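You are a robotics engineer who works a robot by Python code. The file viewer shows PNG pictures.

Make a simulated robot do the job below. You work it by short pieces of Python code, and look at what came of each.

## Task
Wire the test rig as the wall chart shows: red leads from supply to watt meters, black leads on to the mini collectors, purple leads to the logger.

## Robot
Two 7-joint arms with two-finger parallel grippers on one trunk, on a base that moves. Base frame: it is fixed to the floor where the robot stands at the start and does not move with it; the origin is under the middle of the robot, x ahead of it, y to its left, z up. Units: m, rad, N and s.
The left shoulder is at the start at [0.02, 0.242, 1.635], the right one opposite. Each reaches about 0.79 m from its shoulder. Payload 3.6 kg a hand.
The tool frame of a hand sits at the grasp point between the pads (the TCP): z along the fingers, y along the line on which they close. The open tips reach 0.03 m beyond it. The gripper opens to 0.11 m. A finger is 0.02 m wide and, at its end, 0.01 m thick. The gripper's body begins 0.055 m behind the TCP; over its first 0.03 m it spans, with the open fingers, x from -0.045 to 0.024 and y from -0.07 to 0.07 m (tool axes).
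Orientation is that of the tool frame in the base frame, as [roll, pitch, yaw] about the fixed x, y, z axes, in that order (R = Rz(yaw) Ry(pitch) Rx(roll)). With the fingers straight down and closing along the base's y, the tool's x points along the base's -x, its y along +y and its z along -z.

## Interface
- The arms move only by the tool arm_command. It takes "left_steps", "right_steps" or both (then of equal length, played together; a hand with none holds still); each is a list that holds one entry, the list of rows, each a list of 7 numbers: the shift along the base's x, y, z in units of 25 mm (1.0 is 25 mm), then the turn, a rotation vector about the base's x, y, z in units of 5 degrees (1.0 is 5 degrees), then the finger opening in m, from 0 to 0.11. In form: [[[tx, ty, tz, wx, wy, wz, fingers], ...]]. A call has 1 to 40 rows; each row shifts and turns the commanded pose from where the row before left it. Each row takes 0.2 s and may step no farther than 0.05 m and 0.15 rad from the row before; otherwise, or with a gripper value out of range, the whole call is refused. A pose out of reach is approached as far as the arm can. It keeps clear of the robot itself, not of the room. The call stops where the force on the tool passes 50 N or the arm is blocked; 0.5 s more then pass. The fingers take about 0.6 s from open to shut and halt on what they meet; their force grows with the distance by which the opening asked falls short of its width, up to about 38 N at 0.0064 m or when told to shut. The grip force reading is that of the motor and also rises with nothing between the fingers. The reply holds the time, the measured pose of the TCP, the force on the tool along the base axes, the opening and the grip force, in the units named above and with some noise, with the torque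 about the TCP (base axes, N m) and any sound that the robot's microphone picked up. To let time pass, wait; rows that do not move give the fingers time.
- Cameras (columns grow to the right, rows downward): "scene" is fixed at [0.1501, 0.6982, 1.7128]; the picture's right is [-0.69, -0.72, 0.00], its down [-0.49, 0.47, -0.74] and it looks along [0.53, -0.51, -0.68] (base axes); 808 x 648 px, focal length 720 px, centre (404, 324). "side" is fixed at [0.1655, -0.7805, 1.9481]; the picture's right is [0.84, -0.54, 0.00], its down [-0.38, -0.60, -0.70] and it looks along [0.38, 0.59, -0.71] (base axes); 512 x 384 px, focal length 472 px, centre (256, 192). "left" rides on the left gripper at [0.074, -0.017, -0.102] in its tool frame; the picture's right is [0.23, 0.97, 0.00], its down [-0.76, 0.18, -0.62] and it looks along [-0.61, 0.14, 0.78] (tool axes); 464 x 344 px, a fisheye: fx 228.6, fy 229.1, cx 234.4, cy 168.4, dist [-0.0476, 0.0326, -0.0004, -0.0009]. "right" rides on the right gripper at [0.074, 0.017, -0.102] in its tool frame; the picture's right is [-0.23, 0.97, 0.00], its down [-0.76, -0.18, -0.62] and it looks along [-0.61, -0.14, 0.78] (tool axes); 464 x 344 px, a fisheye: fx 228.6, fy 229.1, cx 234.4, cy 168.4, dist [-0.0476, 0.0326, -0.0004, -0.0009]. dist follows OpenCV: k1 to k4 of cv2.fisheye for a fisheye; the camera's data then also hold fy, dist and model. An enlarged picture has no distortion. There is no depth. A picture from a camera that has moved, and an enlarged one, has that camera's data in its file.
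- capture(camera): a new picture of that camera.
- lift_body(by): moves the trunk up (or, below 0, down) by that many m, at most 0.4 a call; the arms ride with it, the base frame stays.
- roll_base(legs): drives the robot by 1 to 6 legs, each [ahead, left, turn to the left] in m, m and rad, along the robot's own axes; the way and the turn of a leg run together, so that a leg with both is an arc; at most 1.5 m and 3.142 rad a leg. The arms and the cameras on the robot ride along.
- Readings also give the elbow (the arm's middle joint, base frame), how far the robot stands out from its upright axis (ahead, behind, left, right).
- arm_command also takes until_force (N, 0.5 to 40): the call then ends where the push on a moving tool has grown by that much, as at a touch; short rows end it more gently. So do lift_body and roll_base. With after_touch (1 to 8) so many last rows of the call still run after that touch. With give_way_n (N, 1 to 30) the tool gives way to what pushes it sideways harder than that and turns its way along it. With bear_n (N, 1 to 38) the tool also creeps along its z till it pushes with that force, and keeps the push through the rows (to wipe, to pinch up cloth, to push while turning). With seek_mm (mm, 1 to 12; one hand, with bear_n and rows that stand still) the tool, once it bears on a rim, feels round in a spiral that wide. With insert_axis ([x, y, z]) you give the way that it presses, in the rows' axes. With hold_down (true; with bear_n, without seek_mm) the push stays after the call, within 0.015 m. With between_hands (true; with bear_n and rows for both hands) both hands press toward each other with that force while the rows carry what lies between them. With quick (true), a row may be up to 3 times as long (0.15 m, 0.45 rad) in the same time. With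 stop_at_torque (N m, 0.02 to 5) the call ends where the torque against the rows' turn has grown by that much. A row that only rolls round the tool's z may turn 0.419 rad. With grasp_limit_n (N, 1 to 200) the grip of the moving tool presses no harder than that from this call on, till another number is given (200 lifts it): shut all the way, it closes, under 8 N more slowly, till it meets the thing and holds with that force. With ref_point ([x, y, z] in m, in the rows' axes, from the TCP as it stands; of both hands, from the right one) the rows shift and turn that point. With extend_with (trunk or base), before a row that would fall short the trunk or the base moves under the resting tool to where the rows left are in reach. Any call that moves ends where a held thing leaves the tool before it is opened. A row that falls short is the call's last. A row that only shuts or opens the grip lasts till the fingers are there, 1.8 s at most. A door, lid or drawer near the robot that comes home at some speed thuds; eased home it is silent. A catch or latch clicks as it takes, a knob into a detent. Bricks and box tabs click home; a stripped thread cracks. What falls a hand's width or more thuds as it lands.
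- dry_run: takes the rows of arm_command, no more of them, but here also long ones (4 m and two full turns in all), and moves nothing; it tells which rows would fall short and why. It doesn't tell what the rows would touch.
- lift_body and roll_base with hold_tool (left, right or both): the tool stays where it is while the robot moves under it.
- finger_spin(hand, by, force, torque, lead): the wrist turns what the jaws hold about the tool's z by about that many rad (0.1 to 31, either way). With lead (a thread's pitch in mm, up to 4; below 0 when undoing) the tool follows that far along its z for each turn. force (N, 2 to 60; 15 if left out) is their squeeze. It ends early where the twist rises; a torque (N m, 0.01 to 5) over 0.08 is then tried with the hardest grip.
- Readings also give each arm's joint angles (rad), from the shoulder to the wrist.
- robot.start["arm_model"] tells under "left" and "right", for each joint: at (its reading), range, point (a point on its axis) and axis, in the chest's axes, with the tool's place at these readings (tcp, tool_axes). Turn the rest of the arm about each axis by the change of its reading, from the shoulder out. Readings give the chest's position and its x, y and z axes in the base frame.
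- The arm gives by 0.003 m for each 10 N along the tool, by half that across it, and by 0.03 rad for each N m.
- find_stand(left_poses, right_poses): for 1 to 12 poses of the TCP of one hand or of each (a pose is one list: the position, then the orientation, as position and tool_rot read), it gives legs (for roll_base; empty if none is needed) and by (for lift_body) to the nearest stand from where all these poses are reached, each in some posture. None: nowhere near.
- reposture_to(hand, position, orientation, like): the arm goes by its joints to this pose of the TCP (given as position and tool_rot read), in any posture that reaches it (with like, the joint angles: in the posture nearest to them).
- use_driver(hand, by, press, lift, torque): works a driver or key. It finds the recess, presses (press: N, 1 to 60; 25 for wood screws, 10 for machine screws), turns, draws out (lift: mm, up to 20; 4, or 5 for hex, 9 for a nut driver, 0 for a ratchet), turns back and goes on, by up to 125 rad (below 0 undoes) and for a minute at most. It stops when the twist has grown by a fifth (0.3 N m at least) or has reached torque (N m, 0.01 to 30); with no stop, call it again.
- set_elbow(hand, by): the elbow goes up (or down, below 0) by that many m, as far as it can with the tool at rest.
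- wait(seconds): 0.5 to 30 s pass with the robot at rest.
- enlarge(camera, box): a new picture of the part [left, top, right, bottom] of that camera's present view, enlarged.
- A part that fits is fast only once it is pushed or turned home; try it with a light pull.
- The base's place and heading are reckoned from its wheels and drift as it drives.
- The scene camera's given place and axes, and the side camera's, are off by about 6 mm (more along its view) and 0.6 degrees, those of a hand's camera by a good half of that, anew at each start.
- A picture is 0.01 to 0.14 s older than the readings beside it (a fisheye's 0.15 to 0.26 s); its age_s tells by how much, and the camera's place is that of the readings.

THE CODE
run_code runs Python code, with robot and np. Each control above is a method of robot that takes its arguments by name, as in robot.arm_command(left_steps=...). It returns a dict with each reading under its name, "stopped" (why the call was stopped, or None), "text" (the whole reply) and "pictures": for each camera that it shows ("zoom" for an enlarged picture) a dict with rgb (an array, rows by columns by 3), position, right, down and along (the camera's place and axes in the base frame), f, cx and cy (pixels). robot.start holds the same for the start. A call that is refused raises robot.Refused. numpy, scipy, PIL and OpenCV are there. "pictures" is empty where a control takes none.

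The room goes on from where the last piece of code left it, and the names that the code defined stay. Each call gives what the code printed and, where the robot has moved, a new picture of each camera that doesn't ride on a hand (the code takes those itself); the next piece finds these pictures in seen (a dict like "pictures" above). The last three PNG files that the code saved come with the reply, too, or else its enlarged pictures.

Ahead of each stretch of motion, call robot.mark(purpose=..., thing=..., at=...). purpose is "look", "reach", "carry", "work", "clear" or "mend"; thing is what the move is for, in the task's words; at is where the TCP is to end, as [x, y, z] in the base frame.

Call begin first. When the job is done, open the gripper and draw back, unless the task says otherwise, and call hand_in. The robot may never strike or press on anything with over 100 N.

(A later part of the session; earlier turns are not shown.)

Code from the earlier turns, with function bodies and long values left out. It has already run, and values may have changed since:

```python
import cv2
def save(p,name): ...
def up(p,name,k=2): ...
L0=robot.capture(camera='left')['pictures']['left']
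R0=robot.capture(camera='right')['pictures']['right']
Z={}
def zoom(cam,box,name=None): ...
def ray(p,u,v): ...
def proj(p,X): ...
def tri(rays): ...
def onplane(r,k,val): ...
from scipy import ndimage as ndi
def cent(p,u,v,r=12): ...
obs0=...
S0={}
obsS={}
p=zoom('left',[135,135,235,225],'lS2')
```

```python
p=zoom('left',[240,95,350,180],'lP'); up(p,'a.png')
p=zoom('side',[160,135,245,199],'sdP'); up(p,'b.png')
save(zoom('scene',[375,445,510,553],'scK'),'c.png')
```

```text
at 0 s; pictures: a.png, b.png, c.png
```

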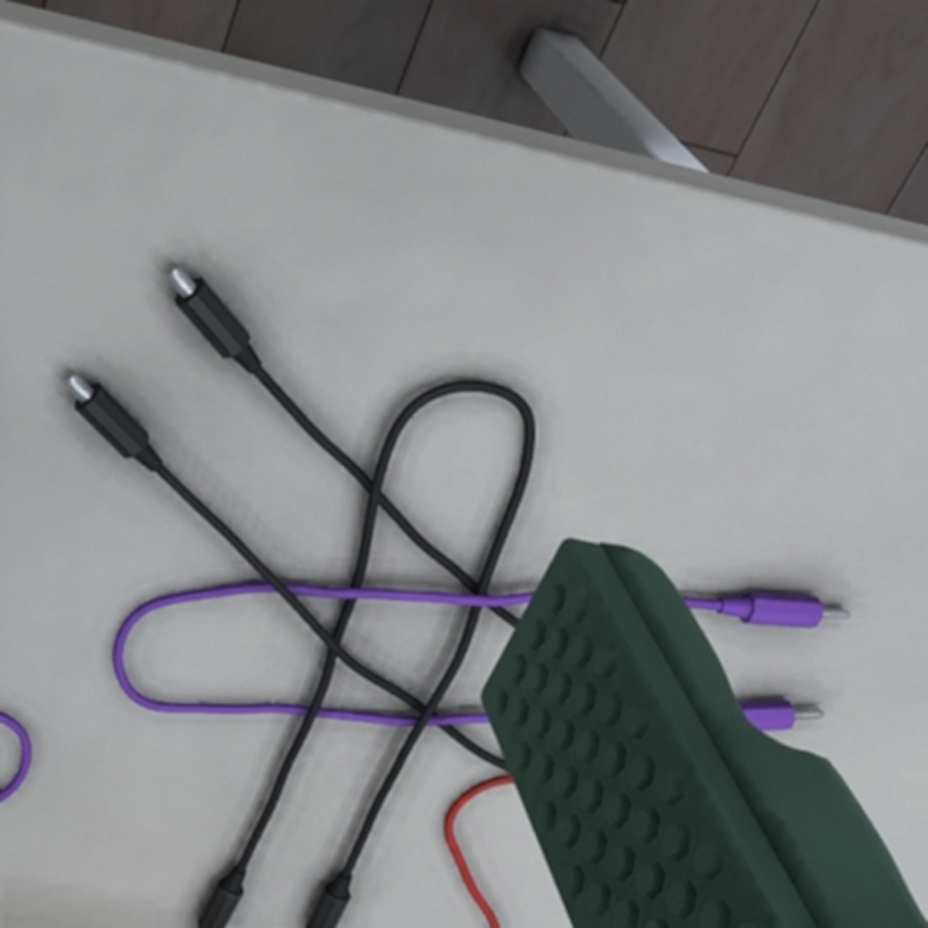

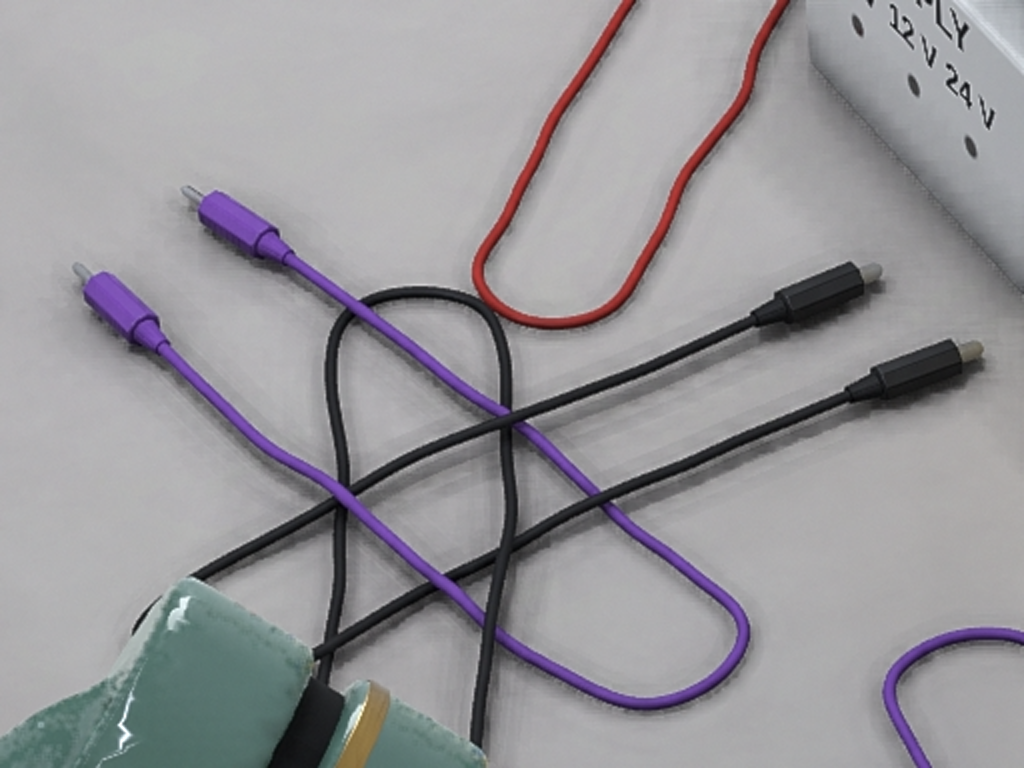

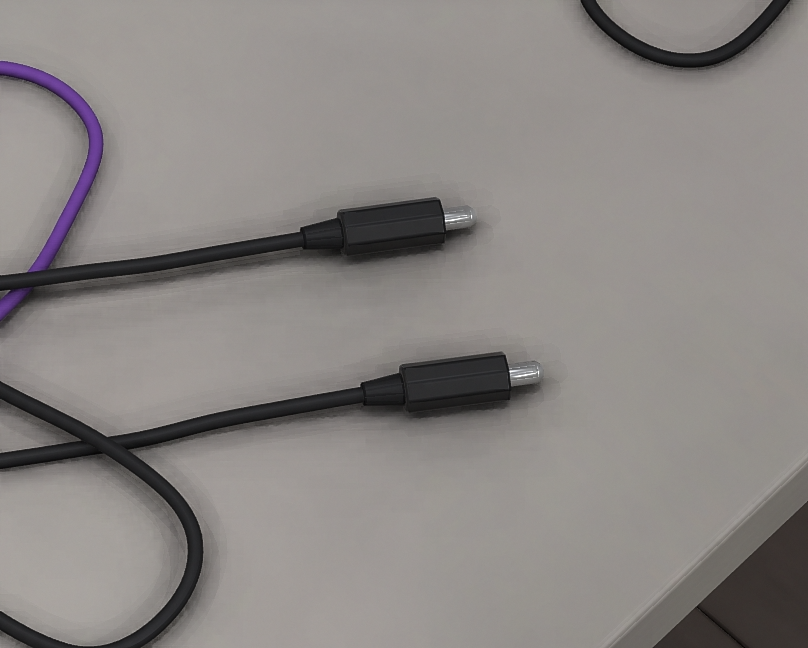

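```python
from scipy.spatial.transform import Rotation as Rot
from scipy.optimize import least_squares
for i in range(4):
    r=robot.capture(camera='left'); p=r['pictures']['left']
    print(list(r.keys()) if i==0 else '', r.get('left_position'), r.get('left_tool_rot'), p['position'], p['along'])
def U(u,v,k=2): return np.array([(u+0.5)/k-0.5,(v+0.5)/k-0.5])
OBS=[]  # name, cam, pic, uv, sigma px
for k,l in obsS.items():
    OBS.append((k,'scene',l[0][0],l[0][1],0.4)); OBS.append((k,'side',l[1][0],l[1][1],0.4))
for k,n,u,v in [('Ydata','lS1',120,509),('Yout','lS1',225,525),('Yin','lS1',328,541),('S24','lS1',537,574),('S12','lS1',635,590),('S5','lS1',733,605),
               ('LA','lS2',62,543),('Bdata','lS2',276,577),('Bout','lS2',378,593),('Bin','lS2',478,608),('Gdata','lS2',620,631),('Gout','lS2',716,646),('Gin','lS2',812,661)]:
    c,a=cent(Z[n],*U(u,v),r=8); OBS.append((k,'left',Z[n],c,0.4))
# plugs: tip (t) and relief end (e)
PO={
'R1a_t':[('scR',563,510,1),('sdR',51,95,1),('rR',766,210,2)],
'R1a_e':[('scR',426,437,1),('sdR',131,42,1),('rR',826,411,2)],
'R1b_t':[('scR',636,427,1),('sdR',112,168,1),('rR',532,279,2)],
'R1b_e':[('scR',500,356,1),('sdR',193,113,1),('rR',602,474,2)],
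'R2a_t':[('scR',622,266,1),('sdR',264,225,1),('rR',305,515,2)],
'R2a_e':[('scR',488,206,1),('sdR',337,163,1),('rR',395,681,2)],
'R2b_t':[('scR',681,187,1),('sdR',336,300,1),('rR',104,585,2)],
'R2b_e':[('scR',549,132,1),('sdR',410,236,1),('rR',202,742,2)],
'P1a_t':[('scP',174,388,1),('sdP',184,189,2),('lP',822,713,2)],
'P1b_t':[('scP',346,476,1),('sdP',76,266,2),('lP',848,613,2)],
'P1b_e':[('scP',504,309,1),('sdP',164,346,2),('lP',719,605,2)],
'P1a_e':[('scP',311,211,1),('sdP',288,258,2)],
'K2a_t':[('scK',473,216,1),('lP',73,378,2)],
'K2a_e':[('scK',302,238,1),('lP',157,465,2)],
'K2b_t':[('scK',542,371,1),('lP',175,271,2)],
'K2b_e':[('scK',362,393,1),('lP',256,368,2)],
'K1a_t':[('sc1',573,505,1),('sdP',983,348,2),('lS1',412,423,2)],
'K1a_e':[('sc1',673,606,1),('sdP',848,394,2),('lS1',464,326,2)],
'K1b_t':[('sc1',449,617,1),('sdP',881,268,2),('lS1',559,429,2)],
}
camof=lambda n:'scene' if n[:2]=='sc' else 'side' if n[:2]=='sd' else 'left' if n[0]=='l' else 'right'
for k,l in PO.items():
    for n,u,v,kk in l: OBS.append((k,camof(n),Z[n],U(u,v,kk),1.5 if camof(n)=='scene' else 1.0))
CAMS=['scene','side','left','right']
def corr(p,c):
    Rm=np.array([p['right'],p['down'],p['along']]).T
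    u,s,vt=np.linalg.svd(Rm);Rm=u@vt
    q=dict(p);R2=Rm@Rot.from_rotvec(c[:3]).as_matrix()
    q['position']=np.array(p['position'])+Rm@c[3:6];q['right'],q['down'],q['along']=R2.T
    return q
names=sorted(set(o[0] for o in OBS))
X0={n:tri([ray(o[2],*o[3]) for o in OBS if o[0]==n])[0] for n in names}
low=[n for n in S0 if n[0]!='C']; upn=[n for n in S0 if n[0]=='C']; pl=list(PO)
def res(x):
    C={c:x[6*i:6*i+6] for i,c in enumerate(CAMS)};P={n:x[24+3*i:27+3*i] for i,n in enumerate(names)}
    r=[]
    for n,c,p,uv,s in OBS: r+=list((proj(corr(p,C[c]),P[n])-uv)/s)
    for c in CAMS:
        k=1 if c in('scene','side') else 0.55
        r+=list(C[c][:3]/(np.radians(0.4)*k))+list(C[c][3:]/(np.array([0.004,0.004,0.007])*k))
    for g,s in ((low,0.00005),(upn,0.0001),(pl,0.0005)):
        z=np.array([P[n][2] for n in g]); r+=list((z-z.mean())/s)
    return np.array(r)
x0=np.concatenate([np.zeros(24)]+[X0[n] for n in names])
sol=least_squares(res,x0,x_scale=0.001)
x=sol.x;CC={c:x[6*i:6*i+6] for i,c in enumerate(CAMS)};PP={n:x[24+3*i:27+3*i] for i,n in enumerate(names)}
print(sol.cost,len(sol.fun))
for c in CAMS: print(c,np.degrees(CC[c][:3]).round(2),(CC[c][3:]*1000).round(1))
for n in low+upn+pl: print(n,PP[n].round(4))
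cov=np.linalg.inv(sol.jac.T@sol.jac); i=names.index('Gin'); print(np.sqrt(np.diag(cov))[24+3*i:27+3*i])
```

```text
['stopped', 'text', 'taken', 'pictures'] None None [0.3227 0.0949 1.3017] [ 0.6065  0.1419 -0.7823]
 None None [0.3227 0.0949 1.3017] [ 0.6065  0.1419 -0.7823]
 None None [0.3227 0.0949 1.3017] [ 0.6065  0.1419 -0.7823]
 None None [0.3227 0.0949 1.3017] [ 0.6065  0.1419 -0.7823]
23.39028063235335 263
scene [ 0.22  0.69 -0.37] [ 0.2 -1.7 -4.6]
side [-0.14  0.15 -0.47] [-2.2 -3.4 -3. ]
left [ 0.06 -0.07  0.11] [-1.8 -0.9 -2.2]
right [ 0.17  0.2  -0.04] [ 1.5 -0.5  5.2]
S5 [0.8223 0.4237 0.8402]
S12 [0.8224 0.3897 0.8402]
S24 [0.8225 0.3557 0.8402]
Yin [0.8225 0.2857 0.8402]
Yout [0.8226 0.2516 0.8402]
Ydata [0.8226 0.2176 0.8402]
Gin [0.8227 0.1686 0.8402]
Gout [0.8227 0.1346 0.8402]
Gdata [0.8227 0.1006 0.8402]
Bin [0.8228 0.0515 0.8402]
Bout [0.8228 0.0175 0.8402]
Bdata [ 0.8228 -0.0165  0.8402]
LA [ 0.8228 -0.0866  0.8402]
LB [ 0.8228 -0.1207  0.8402]
LC [ 0.8229 -0.1547  0.8402]
Ccream [0.8413 0.3349 0.9383]
Cblack [0.8415 0.1348 0.9383]
Corange [ 0.8417 -0.0653  0.9383]
R1a_t [ 0.4964 -0.202   0.8055]
R1a_e [ 0.5418 -0.1983  0.8055]
R1b_t [ 0.5006 -0.2477  0.8055]
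R1b_e [ 0.5461 -0.2443  0.8056]
R2a_t [ 0.5426 -0.306   0.8054]
R2a_e [ 0.5872 -0.2992  0.8058]
R2b_t [ 0.5496 -0.3516  0.8056]
R2b_e [ 0.5941 -0.3448  0.8056]
P1a_t [0.6261 0.5022 0.8052]
P1b_t [0.5828 0.4868 0.8052]
P1b_e [0.5895 0.4374 0.8062]
P1a_e [0.6395 0.4543 0.8061]
K2a_t [0.5553 0.1852 0.8057]
K2a_e [0.5804 0.2216 0.8058]
K2b_t [0.5123 0.2064 0.8058]
K2b_e [0.5385 0.2429 0.8056]
K1a_t [0.7982 0.3097 0.8054]
K1a_e [0.7528 0.3117 0.8059]
K1b_t [0.7901 0.3565 0.8058]
[0.00316441 0.00214028 0.00311409]
at 0 s; pictures: none, as the robot has not moved
```

```python
def cp(p,cam): return corr(p,CC[cam])
def projN(p,X):
    d=X-p['position']; c=np.stack([d@p['right'],d@p['down'],d@p['along']],-1)
    if p.get('model')=='fisheye':
        r=np.hypot(c[...,0],c[...,1])+1e-12; th=np.arctan2(r,c[...,2]); k=p['dist']
        td=th*(1+k[0]*th**2+k[1]*th**4+k[2]*th**6+k[3]*th**8)
        return np.stack([p['cx']+p['f']*td*c[...,0]/r,p['cy']+p['fy']*td*c[...,1]/r],-1)
    return np.stack([p['cx']+p['f']*c[...,0]/c[...,2],p['cy']+p.get('fy',p['f'])*c[...,1]/c[...,2]],-1)
def topview(pics,xr=(0.38,0.98),yr=(-0.48,0.76),s=0.001,z=0.803,grid=0.05):
    xs=np.arange(xr[1],xr[0],-s);ys=np.arange(yr[1],yr[0],-s)
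    X=np.stack(np.meshgrid(xs,ys,indexing='ij')+(np.full((len(xs),len(ys)),z),) if isinstance(np.meshgrid(xs,ys),tuple) else np.meshgrid(xs,ys,indexing='ij')+[np.full((len(xs),len(ys)),z)],-1)
    out=np.zeros((len(xs),len(ys),3),np.uint8)
    for p in pics:
        uv=projN(p,X).astype(np.float32);h,w=p['rgb'].shape[:2]
        im=cv2.remap(p['rgb'],uv[...,0],uv[...,1],cv2.INTER_CUBIC)
        m=(uv[...,0]>=1)&(uv[...,0]<w-2)&(uv[...,1]>=1)&(uv[...,1]<h-2); out[m]=im[m]
    if grid:
        o2=out.copy()
        for gx in np.arange(np.ceil(xr[0]/grid)*grid,xr[1],grid):
            v=int(round((xr[1]-gx)/s)); cv2.line(o2,(0,v),(out.shape[1],v),(0,255,255),1); cv2.putText(out,'%.2f'%gx,(2,v-2),0,0.4,(255,255,0),1);cv2.putText(o2,'%.2f'%gx,(2,v-2),0,0.4,(255,255,0),1)
        for gy in np.arange(np.ceil(yr[0]/grid)*grid,yr[1],grid):
            u=int(round((yr[1]-gy)/s)); cv2.line(o2,(u,0),(u,out.shape[0]),(0,255,255),1); cv2.putText(out,'%.2f'%gy,(u+2,out.shape[0]-4),0,0.4,(255,255,0),1);cv2.putText(o2,'%.2f'%gy,(u+2,out.shape[0]-4),0,0.4,(255,255,0),1)
        out=cv2.addWeighted(out,0.8,o2,0.2,0)
    return out
def scenepics():
    return [cp(robot.capture(camera='scene')['pictures']['scene'],'scene')]+[cp(zoom('scene',b),'scene') for b in ([60,380,380,636],[300,330,620,586],[380,210,700,466],[180,270,500,526])]
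save(topview(scenepics()),'a.png')
save(topview([cp(robot.start['pictures']['side'],'side')],xr=(-0.2,1.0),yr=(-0.6,0.9),s=0.002,z=0.0,grid=0.1),'b.png')
def Rg(yaw,tilt=np.radians(45),top=True):
    # plug points along yaw; fingers point forward-down; camera on top
    f=np.array([np.cos(yaw),np.sin(yaw),0]);upv=np.array([0,0,1.])
    z=np.sin(tilt)*f-np.cos(tilt)*upv; x=(np.cos(tilt)*f+np.sin(tilt)*upv)*(1 if top else -1)
    return np.array([x,np.cross(z,x),z]).T
def pose(P,R): return list(P)+list(Rot.from_matrix(R).as_euler('xyz'))
print(robot.find_stand(left_poses=[pose([0.79,0.42,0.86],Rg(0)),pose([0.79,0.05,0.86],Rg(0)),pose([0.81,0.33,0.96],Rg(0))],right_poses=[pose([0.79,0.17,0.86],Rg(0)),pose([0.79,-0.15,0.86],Rg(0)),pose([0.54,-0.2,0.825],Rg(np.pi)),pose([0.59,-0.35,0.825],Rg(np.pi))])['text'])
```

```text
legs: [[0.15, 0.075, 0.0]]
by: -0.7
at 0 s; pictures: scene, side, a.png, b.png
```

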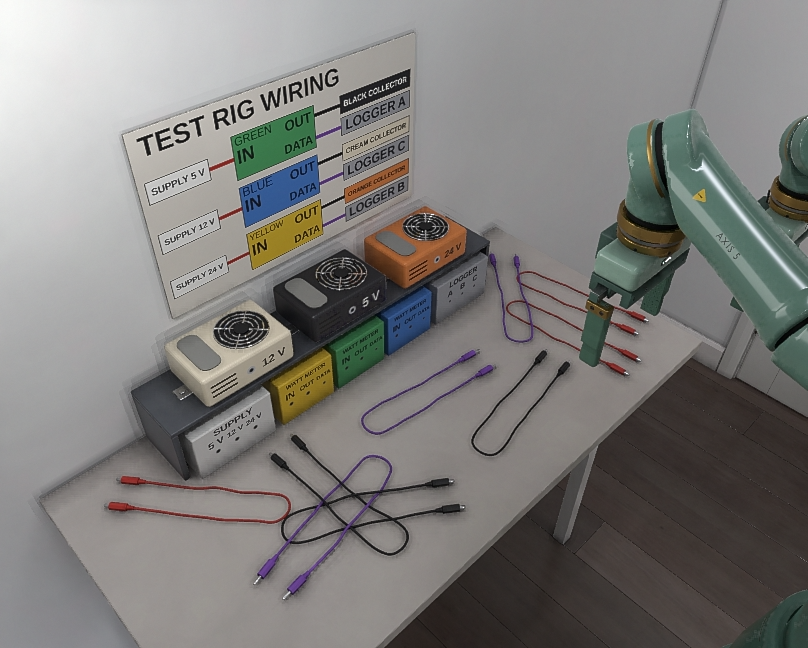

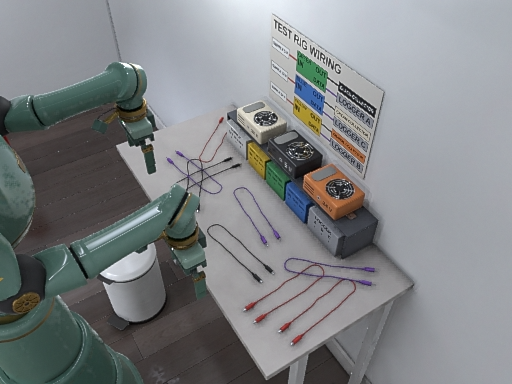

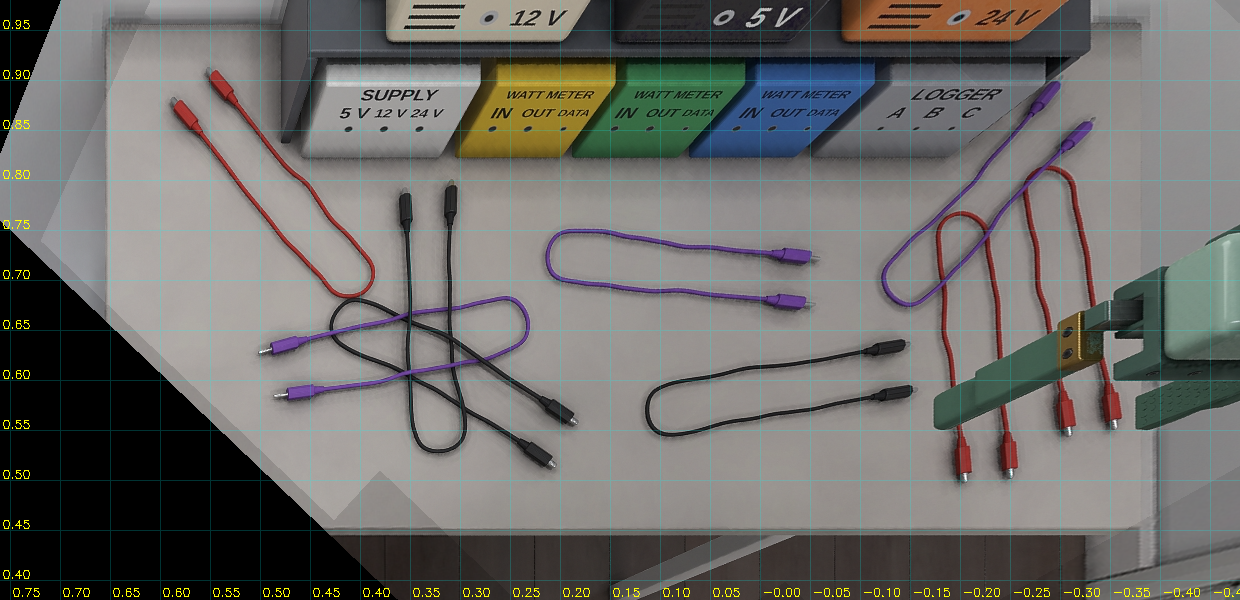

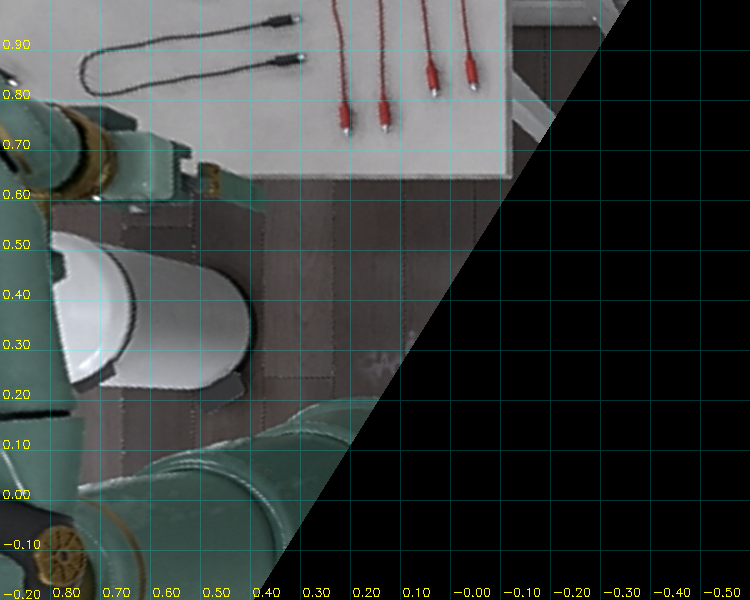

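```python
save(zoom('side',[80,55,190,180],'sdH'),'a.png')
save(topview([cp(L0,'left')],xr=(-0.1,0.8),yr=(-0.6,0.9),s=0.002,z=0.0,grid=0.1),'b.png')
save(topview([cp(R0,'right')],xr=(-0.1,0.8),yr=(-0.6,0.9),s=0.002,z=0.0,grid=0.1),'c.png')
AM=robot.start['arm_model']
def rotm(a,t):
    K=np.array([[0,-a[2],a[1]],[a[2],0,-a[0]],[-a[1],a[0],0]]);return np.eye(3)+np.sin(t)*K+(1-np.cos(t))*K@K
MOD={}
for h in ('left','right'):
    m=AM[h];A=np.array(m['axis']);A/=np.linalg.norm(A,axis=1)[:,None]
    T=np.array(m['tool_axes']).T;u,s,vt=np.linalg.svd(T)
    MOD[h]=dict(at=np.array(m['at']),P=np.array(m['point']),A=A,tcp=np.array(m['tcp']),T=u@vt,rng=np.array(m['range']))
def fk(h,q):
    m=MOD[h];R=np.eye(3);t=np.zeros(3);pts=[];axs=[]
    for i in range(7):
        p=R@m['P'][i]+t;a=R@m['A'][i];pts.append(p);axs.append(a)
        Ri=rotm(a,q[i]-m['at'][i]);R=Ri@R;t=Ri@(t-p)+p
    return R@m['tcp']+t,R@m['T'],np.array(pts),np.array(axs)
for h in MOD:
    P,R,pts,axs=fk(h,np.zeros(7));print(h,P.round(3));print(R.round(2));print(np.c_[pts,axs].round(3))
```

```text
left [ 0.02   0.242 -0.79 ]
[[-1. -0.  0.]
 [-0.  1. -0.]
 [-0. -0. -1.]]
[[ 0.02   0.174  0.     0.    -1.     0.   ]
 [ 0.019  0.242  0.     1.     0.     0.   ]
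 [ 0.02   0.242 -0.093 -0.     0.     1.   ]
 [ 0.049  0.242 -0.312  0.    -1.     0.   ]
 [ 0.02   0.242 -0.404 -0.     0.     1.   ]
 [ 0.02   0.242 -0.6   -0.    -0.866  0.5  ]
 [ 0.02   0.242 -0.655 -0.     0.     1.   ]]
right [ 0.02  -0.242 -0.79 ]
[[-1. -0.  0.]
 [-0.  1. -0.]
 [-0. -0. -1.]]
[[ 0.02  -0.174  0.     0.    -1.     0.   ]
 [ 0.02  -0.242  0.    -1.     0.    -0.   ]
 [ 0.02  -0.242 -0.093  0.    -0.    -1.   ]
 [ 0.049 -0.242 -0.312  0.    -1.     0.   ]
 [ 0.02  -0.242 -0.404  0.    -0.    -1.   ]
 [ 0.02  -0.242 -0.6    0.    -0.866 -0.5  ]
 [ 0.02  -0.242 -0.655  0.    -0.    -1.   ]]
at 0 s; pictures: a.png, b.png, c.png
```

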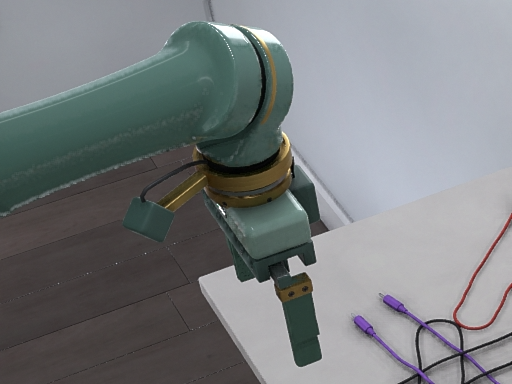

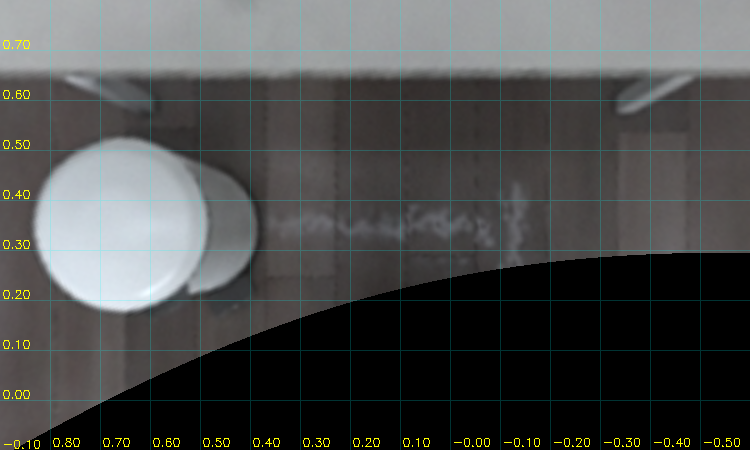

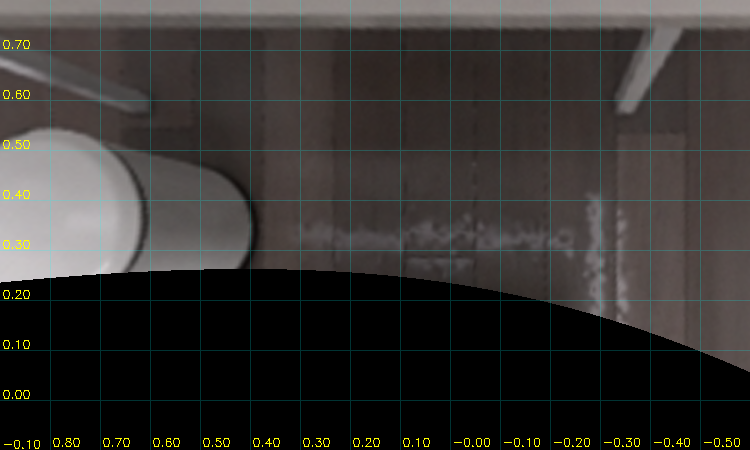

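```python
ZM={}
for h in MOD:
    P,R,pts,axs=fk(h,np.zeros(7)); ZM[h]=dict(P=P,R=R,pts=pts,A=axs,S=pts[1],E=pts[3],W=pts[5])
def sub1(a,p,q):
    p=p-a*(a@p);q=q-a*(a@q);return np.arctan2(a@np.cross(p,q),p@q)
def dec3(a1,a2,a3,R):
    # R = r(a1,t1) r(a2,t2) r(a3,t3)
    q=R@a3;p=a3;c=a1@a2
    al=(c*(a2@p)-a1@q)/(c*c-1);be=(c*(a1@q)-a2@p)/(c*c-1);n=np.cross(a1,a2)
    g2=(1-al*al-be*be-2*al*be*c)/(n@n)
    if g2<0: return []
    out=[]
    for s in (1,-1):
        z=al*a1+be*a2+s*np.sqrt(g2)*n
        t2=sub1(a2,p,z);t1=sub1(a1,z,q)
        R3=(rotm(a1,t1)@rotm(a2,t2)).T@R;v=np.cross(a3,[0.3,0.8,0.5]);out.append((t1,t2,sub1(a3,v,R3@v)))
    return out
def ik(h,P,R,sw):
    z=ZM[h];A=z['A'];Rt=R@z['R'].T;W=P-Rt@(z['P']-z['W']);d=W-z['S'];D=np.linalg.norm(d)
    u=z['E']-z['S'];v=z['W']-z['E'];lu,lv=np.linalg.norm(u),np.linalg.norm(v)
    if D>lu+lv-0.002: return []
    ang=np.arccos((D*D-lu*lu-lv*lv)/(2*lu*lv));q4=ang-sub1(A[3],u,v)
    w0=u+rotm(A[3],q4)@v
    def frame(w,e):
        x=w/np.linalg.norm(w);y=e-x*(x@e);y/=np.linalg.norm(y);return np.array([x,y,np.cross(x,y)]).T
    sg=1 if h=='left' else -1
    x=d/D;dn=np.array([0,0,-1.]);dn=dn-x*(x@dn);dn/=np.linalg.norm(dn);e=rotm(x,sw*sg)@dn
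    Rs=frame(d,e)@frame(w0,u).T;out=[]
    for s in dec3(A[0],A[1],A[2],Rs):
        R4=Rs@rotm(A[3],q4)
        for w in dec3(A[4],A[5],A[6],R4.T@Rt):
            q=np.array(s+(q4,)+w);rg=MOD[h]['rng'];m=np.minimum(q-rg[:,0],rg[:,1]-q).min()
            if m>0: out.append((q,m,z['S']+Rs@u))
    return out
def tochest(P,R,st):
    bx,by,hd,cz=st;Rb=rotm(np.array([0,0,1.]),hd);return Rb.T@(np.array(P)-[bx,by,cz]),Rb.T@R
GR={'R0a':(0.912,0.553,37),'R0b':(0.882,0.588,37),'R1a':(0.496,-0.202,185),'R1b':(0.50,-0.248,185),'R2a':(0.543,-0.306,189),'R2b':(0.55,-0.352,189),
'K1a':(0.798,0.31,-2),'K2a':(0.555,0.185,-125),'K2b':(0.512,0.206,-125),'K3a':(0.636,-0.15,-82),'P1a':(0.626,0.502,105),'P1b':(0.583,0.487,98),'P2a':(0.72,-0.058,-95),'P3a':(0.90,-0.30,-37),'P3b':(0.863,-0.333,-37)}
def gp(x,y,yaw,z,tilt,top):
    R=Rg(np.radians(yaw),np.radians(tilt),top);f=np.array([np.cos(np.radians(yaw)),np.sin(np.radians(yaw)),0])
    return np.array([x,y,z])-0.022*f-0.028*R[:,2],R
def table(st,tilt,top,sws=(20,45,70)):
    T={k:gp(*v,0.806,tilt,top) for k,v in GR.items()}
    for k in ['S5','Yin','Gin','Bin','LA','LC','Ccream','Corange']: T[k]=gp(PP[k][0]+0.01,PP[k][1],0,PP[k][2],tilt,top)
    for k,(P,R) in T.items():
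        for h in ('left','right'):
            s=''
            for sw in sws:
                so=[o for o in ik(h,*tochest(P,R,st),np.radians(sw))]
                if so and (sw==sws[1] or not s): s='sw%d '%sw+str(so[0][0][:4].round(1))+' '+' '.join(str(o[0][4:].round(1)) for o in so)
            if s: print(k,h[0],s)
table((0.22,0.03,0,1.2),45,True)
```

```text
R0b l sw45 [ 0.9  0.5 -0.5  0.5] [ 0.4 -0.8 -2.2]
R1a r sw70 [ 0.8  0.6 -1.2  1.4] [ 2.7 -2.7  1.9] [-2.8  2.7  2.7]
K1a l sw45 [ 0.3  0.6 -0.5  1.6] [ 0.6 -1.1 -2.3]
K2a l sw45 [ 0.4  0.5 -0.5  1.5] [ 2.2 -2.2  2.3] [-2.5  2.2 -2.5]
K2b l sw45 [ 0.3  0.6 -0.4  1.6] [ 2.3 -2.3  2.3] [-2.5  2.3 -2.5]
K3a l sw45 [ 0.7  0.1 -1.2  1.3] [ 1.3 -1.   2.9] [-2.4  1.  -0.8]
P1a l sw45 [ 0.5  0.5 -0.5  1.4] [ 1.2 -2.8  0. ] [1.9 2.8 0.8]
P1b l sw20 [ 0.2  0.3 -0.1  1.7] [ 0.6 -2.6 -0.5] [1.5 2.6 0.5]
P2a l sw45 [ 0.9  0.  -0.9  0.8] [ 1.8 -1.3  2.2] [-2.1  1.3 -1.6]
P3a r sw45 [ 0.9  0.3 -0.8  0.8] [ 0.3 -1.3 -1.6] [2.8 1.3 0.9]
P3b r sw45 [ 0.7  0.4 -0.7  1.1] [ 0.4 -1.4 -1.6] [2.7 1.4 0.8]
S5 l sw45 [ 0.4  0.6 -0.3  1.4] [ 0.9 -1.1 -2.6]
Yin l sw45 [ 0.5  0.5 -0.6  1.6] [ 0.6 -1.2 -2.2]
Gin l sw45 [ 0.7  0.3 -0.9  1.5] [ 0.5 -1.4 -1.9]
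Bin l sw45 [ 0.8  0.1 -1.1  1.3] [ 0.5 -1.4 -1.7] [2.8 1.4 0.6]
Bin r sw45 [ 0.8 -0.  -1.1  1.2] [ 0.4 -1.4 -1.6] [2.8 1.4 0.7]
LA l sw45 [ 1.  -0.4 -1.2  0.6] [ 0.4 -1.2 -1.6] [2.8 1.2 0.8]
LA r sw45 [ 0.7  0.3 -0.9  1.5] [ 0.5 -1.4 -1.9] [2.9 1.4 0.5]
LC r sw45 [ 0.6  0.4 -0.8  1.6] [ 0.6 -1.3 -2. ]
Ccream l sw45 [ 0.6  0.6 -0.5  1.6] [ 0.9 -1.5 -2.3]
Corange l sw45 [ 1.1 -0.3 -1.1  0.9] [ 0.6 -1.5 -1.6] [2.8 1.5 0.6]
Corange r sw45 [ 0.9  0.3 -0.9  1.5] [ 0.7 -1.7 -1.8]
at 0 s; pictures: none, as the robot has not moved
```

```python
table((0.22,0.03,0,1.2),30,False)
im=cv2.resize(robot.start['pictures']['side']['rgb'],None,fx=2,fy=2,interpolation=cv2.INTER_CUBIC)
p=cp(robot.start['pictures']['side'],'side')
for z,r in [(0.0,0.285),(0.25,0.285),(0.5,0.15),(0.8,0.15),(1.1,0.15),(1.4,0.15),(1.63,0.15)]:
    a=np.linspace(0,6.3,80);uv=projN(p,np.c_[r*np.cos(a),r*np.sin(a),np.full(80,z)])*2
    cv2.polylines(im,[uv.astype(np.int32)],False,(255,0,0),1)
save(im,'a.png')
```

```text
R1a r sw70 [ 0.8  0.7 -1.1  1.7] [ 2.3 -2.4 -1.4] [-2.7  2.4 -0.1]
R1b r sw70 [ 0.7  0.8 -1.   1.7] [ 2.3 -2.5 -1.5] [-2.8  2.5 -0.3]
R2a r sw70 [ 0.7  0.8 -1.   1.5] [ 2.3 -2.6 -1.7]
R2b r sw70 [ 0.7  0.8 -0.9  1.4] [ 2.2 -2.6 -1.8]
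K1a l sw45 [ 0.5  0.5 -0.5  1.5] [ 0.9 -1.5  0.8]
K2a l sw45 [ 0.4  0.6 -0.6  1.7] [ 2.  -2.2 -0.7] [-2.7  2.2  0.8]
K2b l sw45 [ 0.3  0.6 -0.4  1.9] [ 2.  -2.3 -0.7] [-2.8  2.3  0.8]
K3a l sw45 [ 0.8 -0.1 -1.2  1.3] [ 1.3 -1.4  0. ] [-2.6  1.4  2.4]
K3a r sw70 [ 1.   0.3 -1.4  1.5] [ 1.8 -2.5 -2.7]
P1a l sw45 [ 0.4  0.6 -0.4  1.5] [ 2.3  2.6 -2.2]
P1b l sw45 [ 0.2  0.6 -0.3  1.8] [ 2.2  2.7 -2.3]
P2a l sw45 [ 0.9 -0.  -1.   0.9] [ 1.6 -1.5 -0.6] [-2.4  1.5  1.7]
P3a r sw45 [ 1.   0.2 -0.8  0.6] [ 0.7 -1.3  1.3]
P3b r sw45 [ 0.8  0.4 -0.7  1. ] [ 0.7 -1.5  1.4]
S5 l sw45 [ 0.6  0.6 -0.4  1.3] [ 1.1 -1.4  0.6]
Yin l sw45 [ 0.7  0.5 -0.6  1.4] [ 1.  -1.5  0.9]
Gin l sw45 [ 0.8  0.3 -0.8  1.4] [ 0.9 -1.6  1.2]
Bin l sw45 [ 0.9  0.  -1.   1.1] [ 0.8 -1.6  1.3]
Bin r sw45 [ 1.  -0.1 -1.   1. ] [ 0.8 -1.5  1.4]
LA r sw45 [ 0.8  0.2 -0.9  1.3] [ 0.9 -1.6  1.2]
LC r sw45 [ 0.7  0.4 -0.8  1.4] [ 0.9 -1.6  1.1]
Ccream l sw45 [ 0.8  0.6 -0.6  1.4] [ 1.2 -1.8  0.9]
Corange l sw45 [ 1.2 -0.4 -1.   0.6] [ 0.8 -1.6  1.3]
Corange r sw45 [ 1.   0.2 -0.9  1.3] [ 1.1 -1.9  1.3]
at 0 s; pictures: a.png
```

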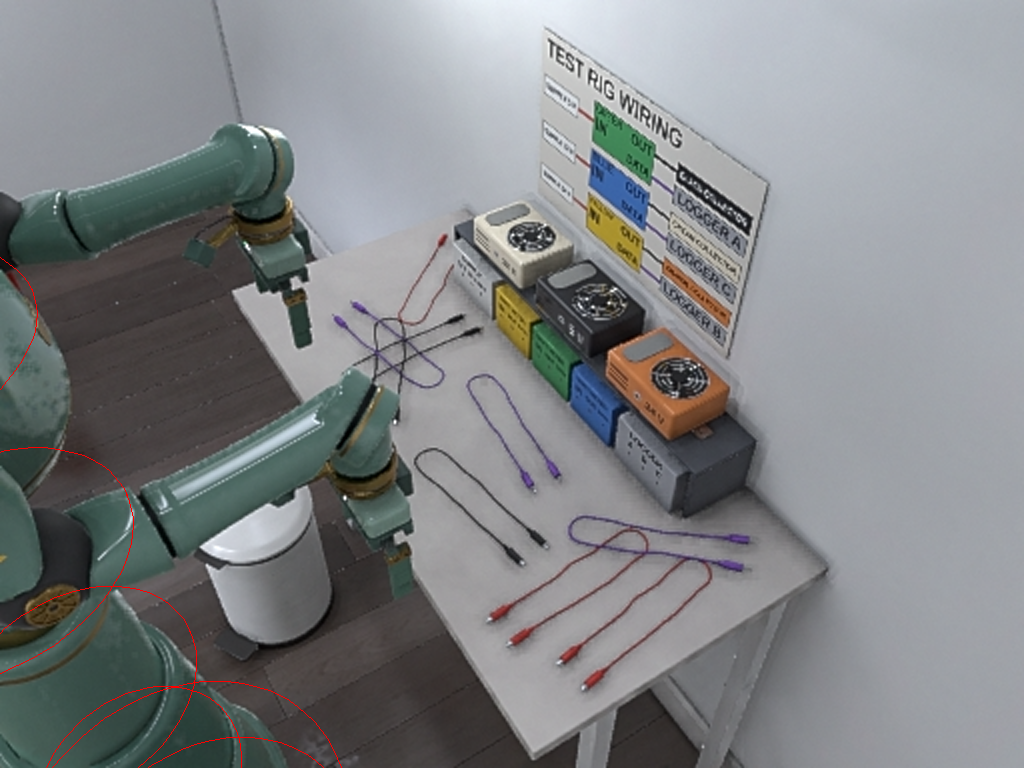

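```python
import time, itertools
def best(h,P,R,st,sws=(15,30,45,60,75),br=-1):
    Pc,Rc=tochest(P,R,st);b=(-1,None,None)
    for sw in sws:
        for q,m,E in ik(h,Pc,Rc,np.radians(sw)):
            if br and np.sign(q[5])!=br: continue
            m=min(m,q[3]-0.35)
            if m>b[0]: b=(m,sw,q)
    return b
def TG(k,tilt=30):
    return gp(*GR[k],0.806,tilt,False) if k in GR else gp(PP[k][0]+0.01,PP[k][1],0,PP[k][2],tilt,False)
t0=time.time()
out=[]
for bx,by,hd,cz in itertools.product((0.22,0.26),(-0.05,0.02,0.08),(-20,-10,0),(1.1,1.2)):
    st=(bx,by,np.radians(hd),cz);ms=[best('left',*TG(k),st,sws=(30,55))[0] for k in ('R0a','R0b','S5','Gin')];out.append((min(ms),bx,by,hd,cz,np.round(ms,2)))
out.sort(key=lambda a:-a[0]);[print(o) for o in out[:8]]
out=[]
for bx,by,hd,cz in itertools.product((0.22,0.26),(0.02,0.08),(10,20,30,40,50),(1.15,1.25,1.35)):
    st=(bx,by,np.radians(hd),cz);ms=[best('right',*TG(k),st,sws=(30,50,70))[0] for k in ('R1a','R2b','Bin','Yin','S24','S12')];out.append((min(ms),np.sum(ms),bx,by,hd,cz,np.round(ms,2)))
out.sort(key=lambda a:(-a[0],-a[1]));[print(o) for o in out[:12]]
print(time.time()-t0)
```

```text
(np.float64(0.6764827131004575), 0.26, 0.08, -10, 1.2, array([0.68, 0.79, 0.77, 0.82]))
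(np.float64(0.6542926971713312), 0.22, 0.08, -20, 1.1, array([0.86, 0.95, 0.65, 0.67]))
(np.float64(0.6394165691640513), 0.22, 0.08, -20, 1.2, array([0.64, 0.75, 0.79, 0.8 ]))
(np.float64(0.6353491270345129), 0.26, 0.08, -10, 1.1, array([0.89, 0.99, 0.64, 0.69]))
(np.float64(0.6288461231625564), 0.26, 0.08, -20, 1.2, array([0.9 , 0.98, 0.63, 0.64]))
(np.float64(0.6120896658668253), 0.26, 0.02, -10, 1.1, array([0.74, 0.82, 0.73, 0.61]))
(np.float64(0.6070490195121517), 0.26, 0.08, 0, 1.1, array([0.61, 0.75, 0.81, 0.73]))
(np.float64(0.603725200368825), 0.22, 0.08, -10, 1.1, array([0.6 , 0.74, 0.81, 0.87]))
(np.float64(0.2546391684801492), np.float64(3.0830061172847776), 0.22, 0.08, 50, 1.25, array([0.25, 0.29, 0.53, 0.88, 0.69, 0.44]))
(np.float64(0.2173174664885995), np.float64(3.117908832111585), 0.26, 0.08, 50, 1.25, array([0.22, 0.26, 0.41, 0.85, 0.76, 0.62]))
(np.float64(0.1485623746215921), np.float64(2.574567306096451), 0.26, 0.08, 40, 1.25, array([0.29, 0.32, 0.53, 0.77, 0.51, 0.15]))
(-1, np.float64(1.5633093245767133), 0.26, 0.08, 50, 1.35, array([ 0.35,  0.28,  0.71,  0.81,  0.4 , -1.  ]))
(-1, np.float64(1.413009947194133), 0.22, 0.08, 40, 1.25, array([ 0.37,  0.35,  0.66,  0.76,  0.28, -1.  ]))
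(-1, np.float64(1.3813380394409518), 0.22, 0.08, 50, 1.35, array([ 0.46,  0.3 ,  0.83,  0.68,  0.11, -1.  ]))
(-1, np.float64(1.1447243471833102), 0.26, 0.02, 50, 1.25, array([ 0.23,  0.26,  0.5 ,  0.75,  0.41, -1.  ]))
(-1, np.float64(1.076187502991354), 0.22, 0.02, 50, 1.25, array([ 0.28,  0.29,  0.62,  0.75,  0.13, -1.  ]))
(-1, np.float64(0.9051491244360608), 0.22, 0.02, 50, 1.15, array([ 0.02, -1.  ,  0.43,  0.78,  0.53,  0.14]))
(-1, np.float64(0.5485210787799663), 0.22, 0.08, 50, 1.15, array([-1.  , -1.  ,  0.33,  0.71,  0.79,  0.72]))
(-1, np.float64(0.2912604900330926), 0.26, 0.08, 40, 1.35, array([ 0.49,  0.42,  0.83,  0.55, -1.  , -1.  ]))
(-1, np.float64(0.22029709312671875), 0.22, 0.08, 40, 1.35, array([ 0.52,  0.42,  0.97,  0.32, -1.  , -1.  ]))
1.144444465637207
at 0 s; pictures: none, as the robot has not moved
```

```python
keys=['R0a','R1a','R1b','R2a','R2b','K1a','K2b','K3a','P2a','P3a','P3b','S5','Yin','Bin','LC','Ccream','Corange']
out=[];t0=time.time()
for bx,by,hd,cz in itertools.product((0.26,),(-0.15,-0.1,-0.05,0,0.05),(-70,-60,-50,-40,-30),(1.13,1.18,1.234,1.28)):
    st=(bx,by,np.radians(hd),cz);ms=[best('left',*TG(k),st,sws=(35,55,75))[0] for k in keys];out.append((round(min(ms),2),round(np.sum(ms),2),bx,by,hd,cz,np.round(ms,2)))
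out.sort(key=lambda a:(-a[0],-a[1]));print(keys);[print(*o) for o in out[:12]];print(time.time()-t0)
o=out[0];st=(o[2],o[3],np.radians(o[4]),o[5])
for k in keys+['P1a','P1b']:
    b=best('left',*TG(k),st,sws=(15,35,55,75));print(k,round(b[0],2),b[1],None if b[2] is None else (b[2].round(2),fk('left',b[2])[2][3].round(2)))
```

```text
['R0a', 'R1a', 'R1b', 'R2a', 'R2b', 'K1a', 'K2b', 'K3a', 'P2a', 'P3a', 'P3b', 'S5', 'Yin', 'Bin', 'LC', 'Ccream', 'Corange']
0.33 9.84 0.26 -0.05 -40 1.234 [0.52 0.81 0.81 0.66 0.47 0.56 0.33 0.36 0.57 0.64 0.65 0.72 0.53 0.4
 0.81 0.52 0.46]
0.23 9.77 0.26 -0.05 -40 1.28 [0.27 0.9  0.76 0.6  0.23 0.54 0.43 0.5  0.71 0.43 0.45 0.75 0.64 0.53
 0.93 0.59 0.53]
0.22 9.98 0.26 -0.05 -50 1.28 [0.22 0.79 0.95 0.85 0.64 0.46 0.24 0.4  0.61 0.76 0.77 0.66 0.5  0.42
 0.75 0.58 0.38]
0.22 8.96 0.26 -0.05 -30 1.18 [0.65 0.77 0.63 0.46 0.22 0.48 0.26 0.35 0.58 0.46 0.48 0.79 0.48 0.43
 0.79 0.52 0.59]
0.21 9.44 0.26 0 -50 1.234 [0.74 0.82 0.88 0.74 0.47 0.41 0.21 0.33 0.5  0.69 0.68 0.62 0.42 0.34
 0.78 0.39 0.42]
0.18 9.27 0.26 0 -50 1.28 [0.59 0.96 0.83 0.64 0.18 0.45 0.21 0.47 0.63 0.49 0.48 0.6  0.48 0.46
 0.86 0.46 0.49]
0.16 9.66 0.26 -0.05 -50 1.234 [0.49 0.65 0.82 0.89 0.76 0.43 0.16 0.25 0.47 0.92 0.93 0.63 0.51 0.3
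 0.64 0.52 0.31]
0.16 8.85 0.26 -0.05 -60 1.234 [0.34 0.51 0.65 0.9  0.91 0.35 0.16 0.16 0.41 1.03 1.02 0.56 0.42 0.23
 0.49 0.54 0.18]
0.15 9.62 0.26 0 -60 1.28 [0.5  0.79 0.96 0.91 0.62 0.32 0.15 0.38 0.55 0.8  0.79 0.51 0.41 0.37
 0.74 0.49 0.34]
0.15 9.55 0.26 -0.1 -30 1.18 [0.33 0.69 0.79 0.64 0.47 0.59 0.15 0.26 0.55 0.74 0.7  0.82 0.57 0.39
 0.74 0.64 0.48]
0.15 8.75 0.26 0.05 -60 1.234 [0.64 0.84 0.94 0.79 0.43 0.33 0.15 0.32 0.44 0.72 0.69 0.46 0.33 0.29
 0.69 0.29 0.39]
0.14 8.4 0.26 0 -40 1.18 [0.88 0.83 0.7  0.53 0.22 0.34 0.14 0.32 0.49 0.53 0.51 0.62 0.34 0.35
 0.71 0.36 0.54]
3.79177188873291
R0a 0.52 15 (array([-0.03,  0.74,  1.26,  0.87,  0.57, -1.24,  0.35]), array([ 0.02,  0.47, -0.21]))
R1a 0.81 55 (array([ 0.62,  0.47, -1.09,  1.7 ,  1.83, -1.8 , -0.8 ]), array([ 0.2 ,  0.36, -0.23]))
R1b 0.81 75 (array([ 0.96,  0.41, -1.5 ,  1.52,  1.96, -1.45, -0.94]), array([ 0.27,  0.34, -0.17]))
R2a 0.66 75 (array([ 1.02,  0.26, -1.47,  1.18,  2.06, -1.48, -1.06]), array([ 0.28,  0.29, -0.16]))
R2b 0.47 75 (array([ 1.07,  0.07, -1.48,  0.85,  2.14, -1.52, -1.19]), array([ 0.3 ,  0.23, -0.15]))
K1a 0.56 35 (array([-0.46,  0.16,  1.03,  1.94,  1.03, -1.53,  0.25]), array([-0.1 ,  0.32, -0.28]))
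K2b 0.33 55 (array([-0.76,  0.04,  0.97,  2.12,  2.08, -2.54, -1.12]), array([-0.18,  0.28, -0.24]))
K3a 0.36 15 (array([-0.23,  0.21, -0.09,  2.16,  0.98, -1.73,  0.03]), array([-0.02,  0.3 , -0.3 ]))
P2a 0.57 15 (array([-0.1 ,  0.18,  0.38,  1.94,  1.44, -2.11, -0.41]), array([ 0.01,  0.31, -0.31]))
P3a 0.64 55 (array([ 0.85,  0.34, -0.95,  0.99,  0.86, -1.18,  0.96]), array([ 0.26,  0.32, -0.19]))
P3b 0.65 55 (array([ 0.87,  0.27, -1.01,  1.  ,  0.83, -1.23,  1.09]), array([ 0.26,  0.3 , -0.19]))
S5 0.74 15 (array([-0.18,  0.34,  1.41,  1.63,  1.11, -1.81, -0.02]), array([-0.03,  0.37, -0.28]))
Yin 0.53 15 (array([-0.18,  0.14,  1.1 ,  1.99,  0.96, -1.82,  0.31]), array([-0.02,  0.31, -0.3 ]))
Bin 0.4 15 (array([-0.13,  0.18,  0.3 ,  2.11,  0.59, -1.9 ,  1.07]), array([ 0.01,  0.31, -0.31]))
LC 0.81 55 (array([ 0.6 ,  0.58, -0.88,  1.7 ,  0.95, -1.98,  2.1 ]), array([ 0.19,  0.39, -0.21]))
Ccream 0.52 15 (array([-0.13,  0.39,  1.24,  2.  ,  1.31, -2.24,  0.56]), array([-0.01,  0.39, -0.28]))
Corange 0.46 55 (array([ 0.47,  0.8 , -0.53,  2.05,  1.28, -2.29,  2.13]), array([ 0.15,  0.46, -0.19]))
P1a 0.6 35 (array([-0.45,  0.2 ,  1.19,  1.81,  0.71, -2.13,  2.13]), array([-0.1 ,  0.33, -0.28]))
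P1b 0.41 55 (array([-0.74,  0.11,  1.07,  1.99,  0.82, -1.99,  2.18]), array([-0.18,  0.3 , -0.24]))
at 0 s; pictures: none, as the robot has not moved
```

```python
for uv in [(110,163),(90,118),(45,10),(158,150)]: print('floor',onplane(ray(cp(R0,'right'),*uv),2,0).round(2))
EX,EY,EZ=np.eye(3);rad=np.radians
def RR(yaw,tilt,roll=0):
    f=np.array([np.cos(rad(yaw)),np.sin(rad(yaw)),0]);return rotm(f,rad(roll))@Rg(rad(yaw),rad(tilt),False)
def meas(r,h='left'): return np.array(r[h+'_position']),Rot.from_euler('xyz',r[h+'_tool_rot']).as_matrix()
# state: x,y,z (TCP), yaw,tilt,roll (deg), gap
def dense(W,blend):
    W=[np.array(w,float) for w in W];pts=[W[0]]
    for i in range(1,len(W)-1):
        b=blend[i-1] if hasattr(blend,'__len__') else blend
        la=np.linalg.norm((W[i]-W[i-1])[:3])+1e-9;lb=np.linalg.norm((W[i+1]-W[i])[:3])+1e-9
        a=W[i]+(W[i-1]-W[i])*min(0.5,b/la);c=W[i]+(W[i+1]-W[i])*min(0.5,b/lb)
        pts+=[pts[-1]+(a-pts[-1])*t for t in np.linspace(0,1,30)[1:]]
        pts+=[(1-t)**2*a+2*t*(1-t)*W[i]+t*t*c for t in np.linspace(0,1,30)[1:]]
    pts+=[pts[-1]+(W[-1]-pts[-1])*t for t in np.linspace(0,1,30)[1:]]
    return np.array(pts)
def timed(W,v=0.04,w=7.5,blend=0.06,n=None,ease=2.5):
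    D=dense(W,blend);d=np.diff(D,axis=0)
    ds=np.maximum(np.linalg.norm(d[:,:3],axis=1)/v,np.linalg.norm(d[:,3:6],axis=1)/w)+1e-7+np.abs(d[:,6])*1e-2
    s=np.r_[0,np.cumsum(ds)]
    def prof(n): k=np.arange(n)+0.5;return np.minimum(1,np.minimum(k,n-k)/ease)
    if n is None:
        n=2
        while prof(n).sum()<s[-1]: n+=1
    t=np.cumsum(prof(n));t=t/t[-1]*s[-1]
    return np.array([np.interp(t,s,D[:,j]) for j in range(7)]).T
def torows(s0,S):
    rows=[];p=np.array(s0,float)
    for s in S:
        dR=Rot.from_matrix(RR(*s[3:6])@RR(*p[3:6]).T).as_rotvec()
        rows.append([float(a) for a in list((s[:3]-p[:3])/0.025)+list(dR/rad(5))+[min(0.11,max(0,s[6]))]]);p=s
    return rows
CUR={'left':np.array([0.3953,0.1115,1.1997,0,0,0,0.11]),'right':np.array([0.357,-0.2052,1.1132,0,0,0,0.11])}
def fdir(yaw): return np.array([np.cos(rad(yaw)),np.sin(rad(yaw)),0])
def st_from_tipc(C,yaw,tilt,gap,roll=0):  # C: fingertip centre
    return np.r_[np.array(C)-0.03*RR(yaw,tilt,roll)[:,2],yaw,tilt,roll,gap]
STAND=(0.255,-0.05,rad(-40),1.234)
g=st_from_tipc(PP['R1a_t']-0.0215*fdir(-175)+[0,0,0.07],-175,30,0.032)
Pc,Rc=tochest(g[:3],RR(*g[3:6]),STAND);tl=np.r_[Pc+[0,0,1.634],-135,30,0,0.032];print(tl)
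tr=CUR['right']+[-0.12,-0.10,0.06,0,0,0,0]
SL=timed([CUR['left'],tl]);SR=timed([CUR['right'],tr],n=len(SL))
rl,rr=torows(CUR['left'],SL),torows(CUR['right'],SR);print(len(rl))
d=robot.dry_run(left_steps=[rl],right_steps=[rr]);print(d['text'])
```

```text
floor [ 0.97 -1.29  0.  ]
floor [ 0.58 -1.25  0.  ]
floor [-0.23 -1.25  0.  ]
floor [ 0.96 -0.86  0.  ]
[ 3.08434667e-01  6.45295111e-02  1.30145955e+00 -1.35000000e+02
  3.00000000e+01  0.00000000e+00  3.20000000e-02]
21
every row is in reach
at 0 s; pictures: scene, side
```

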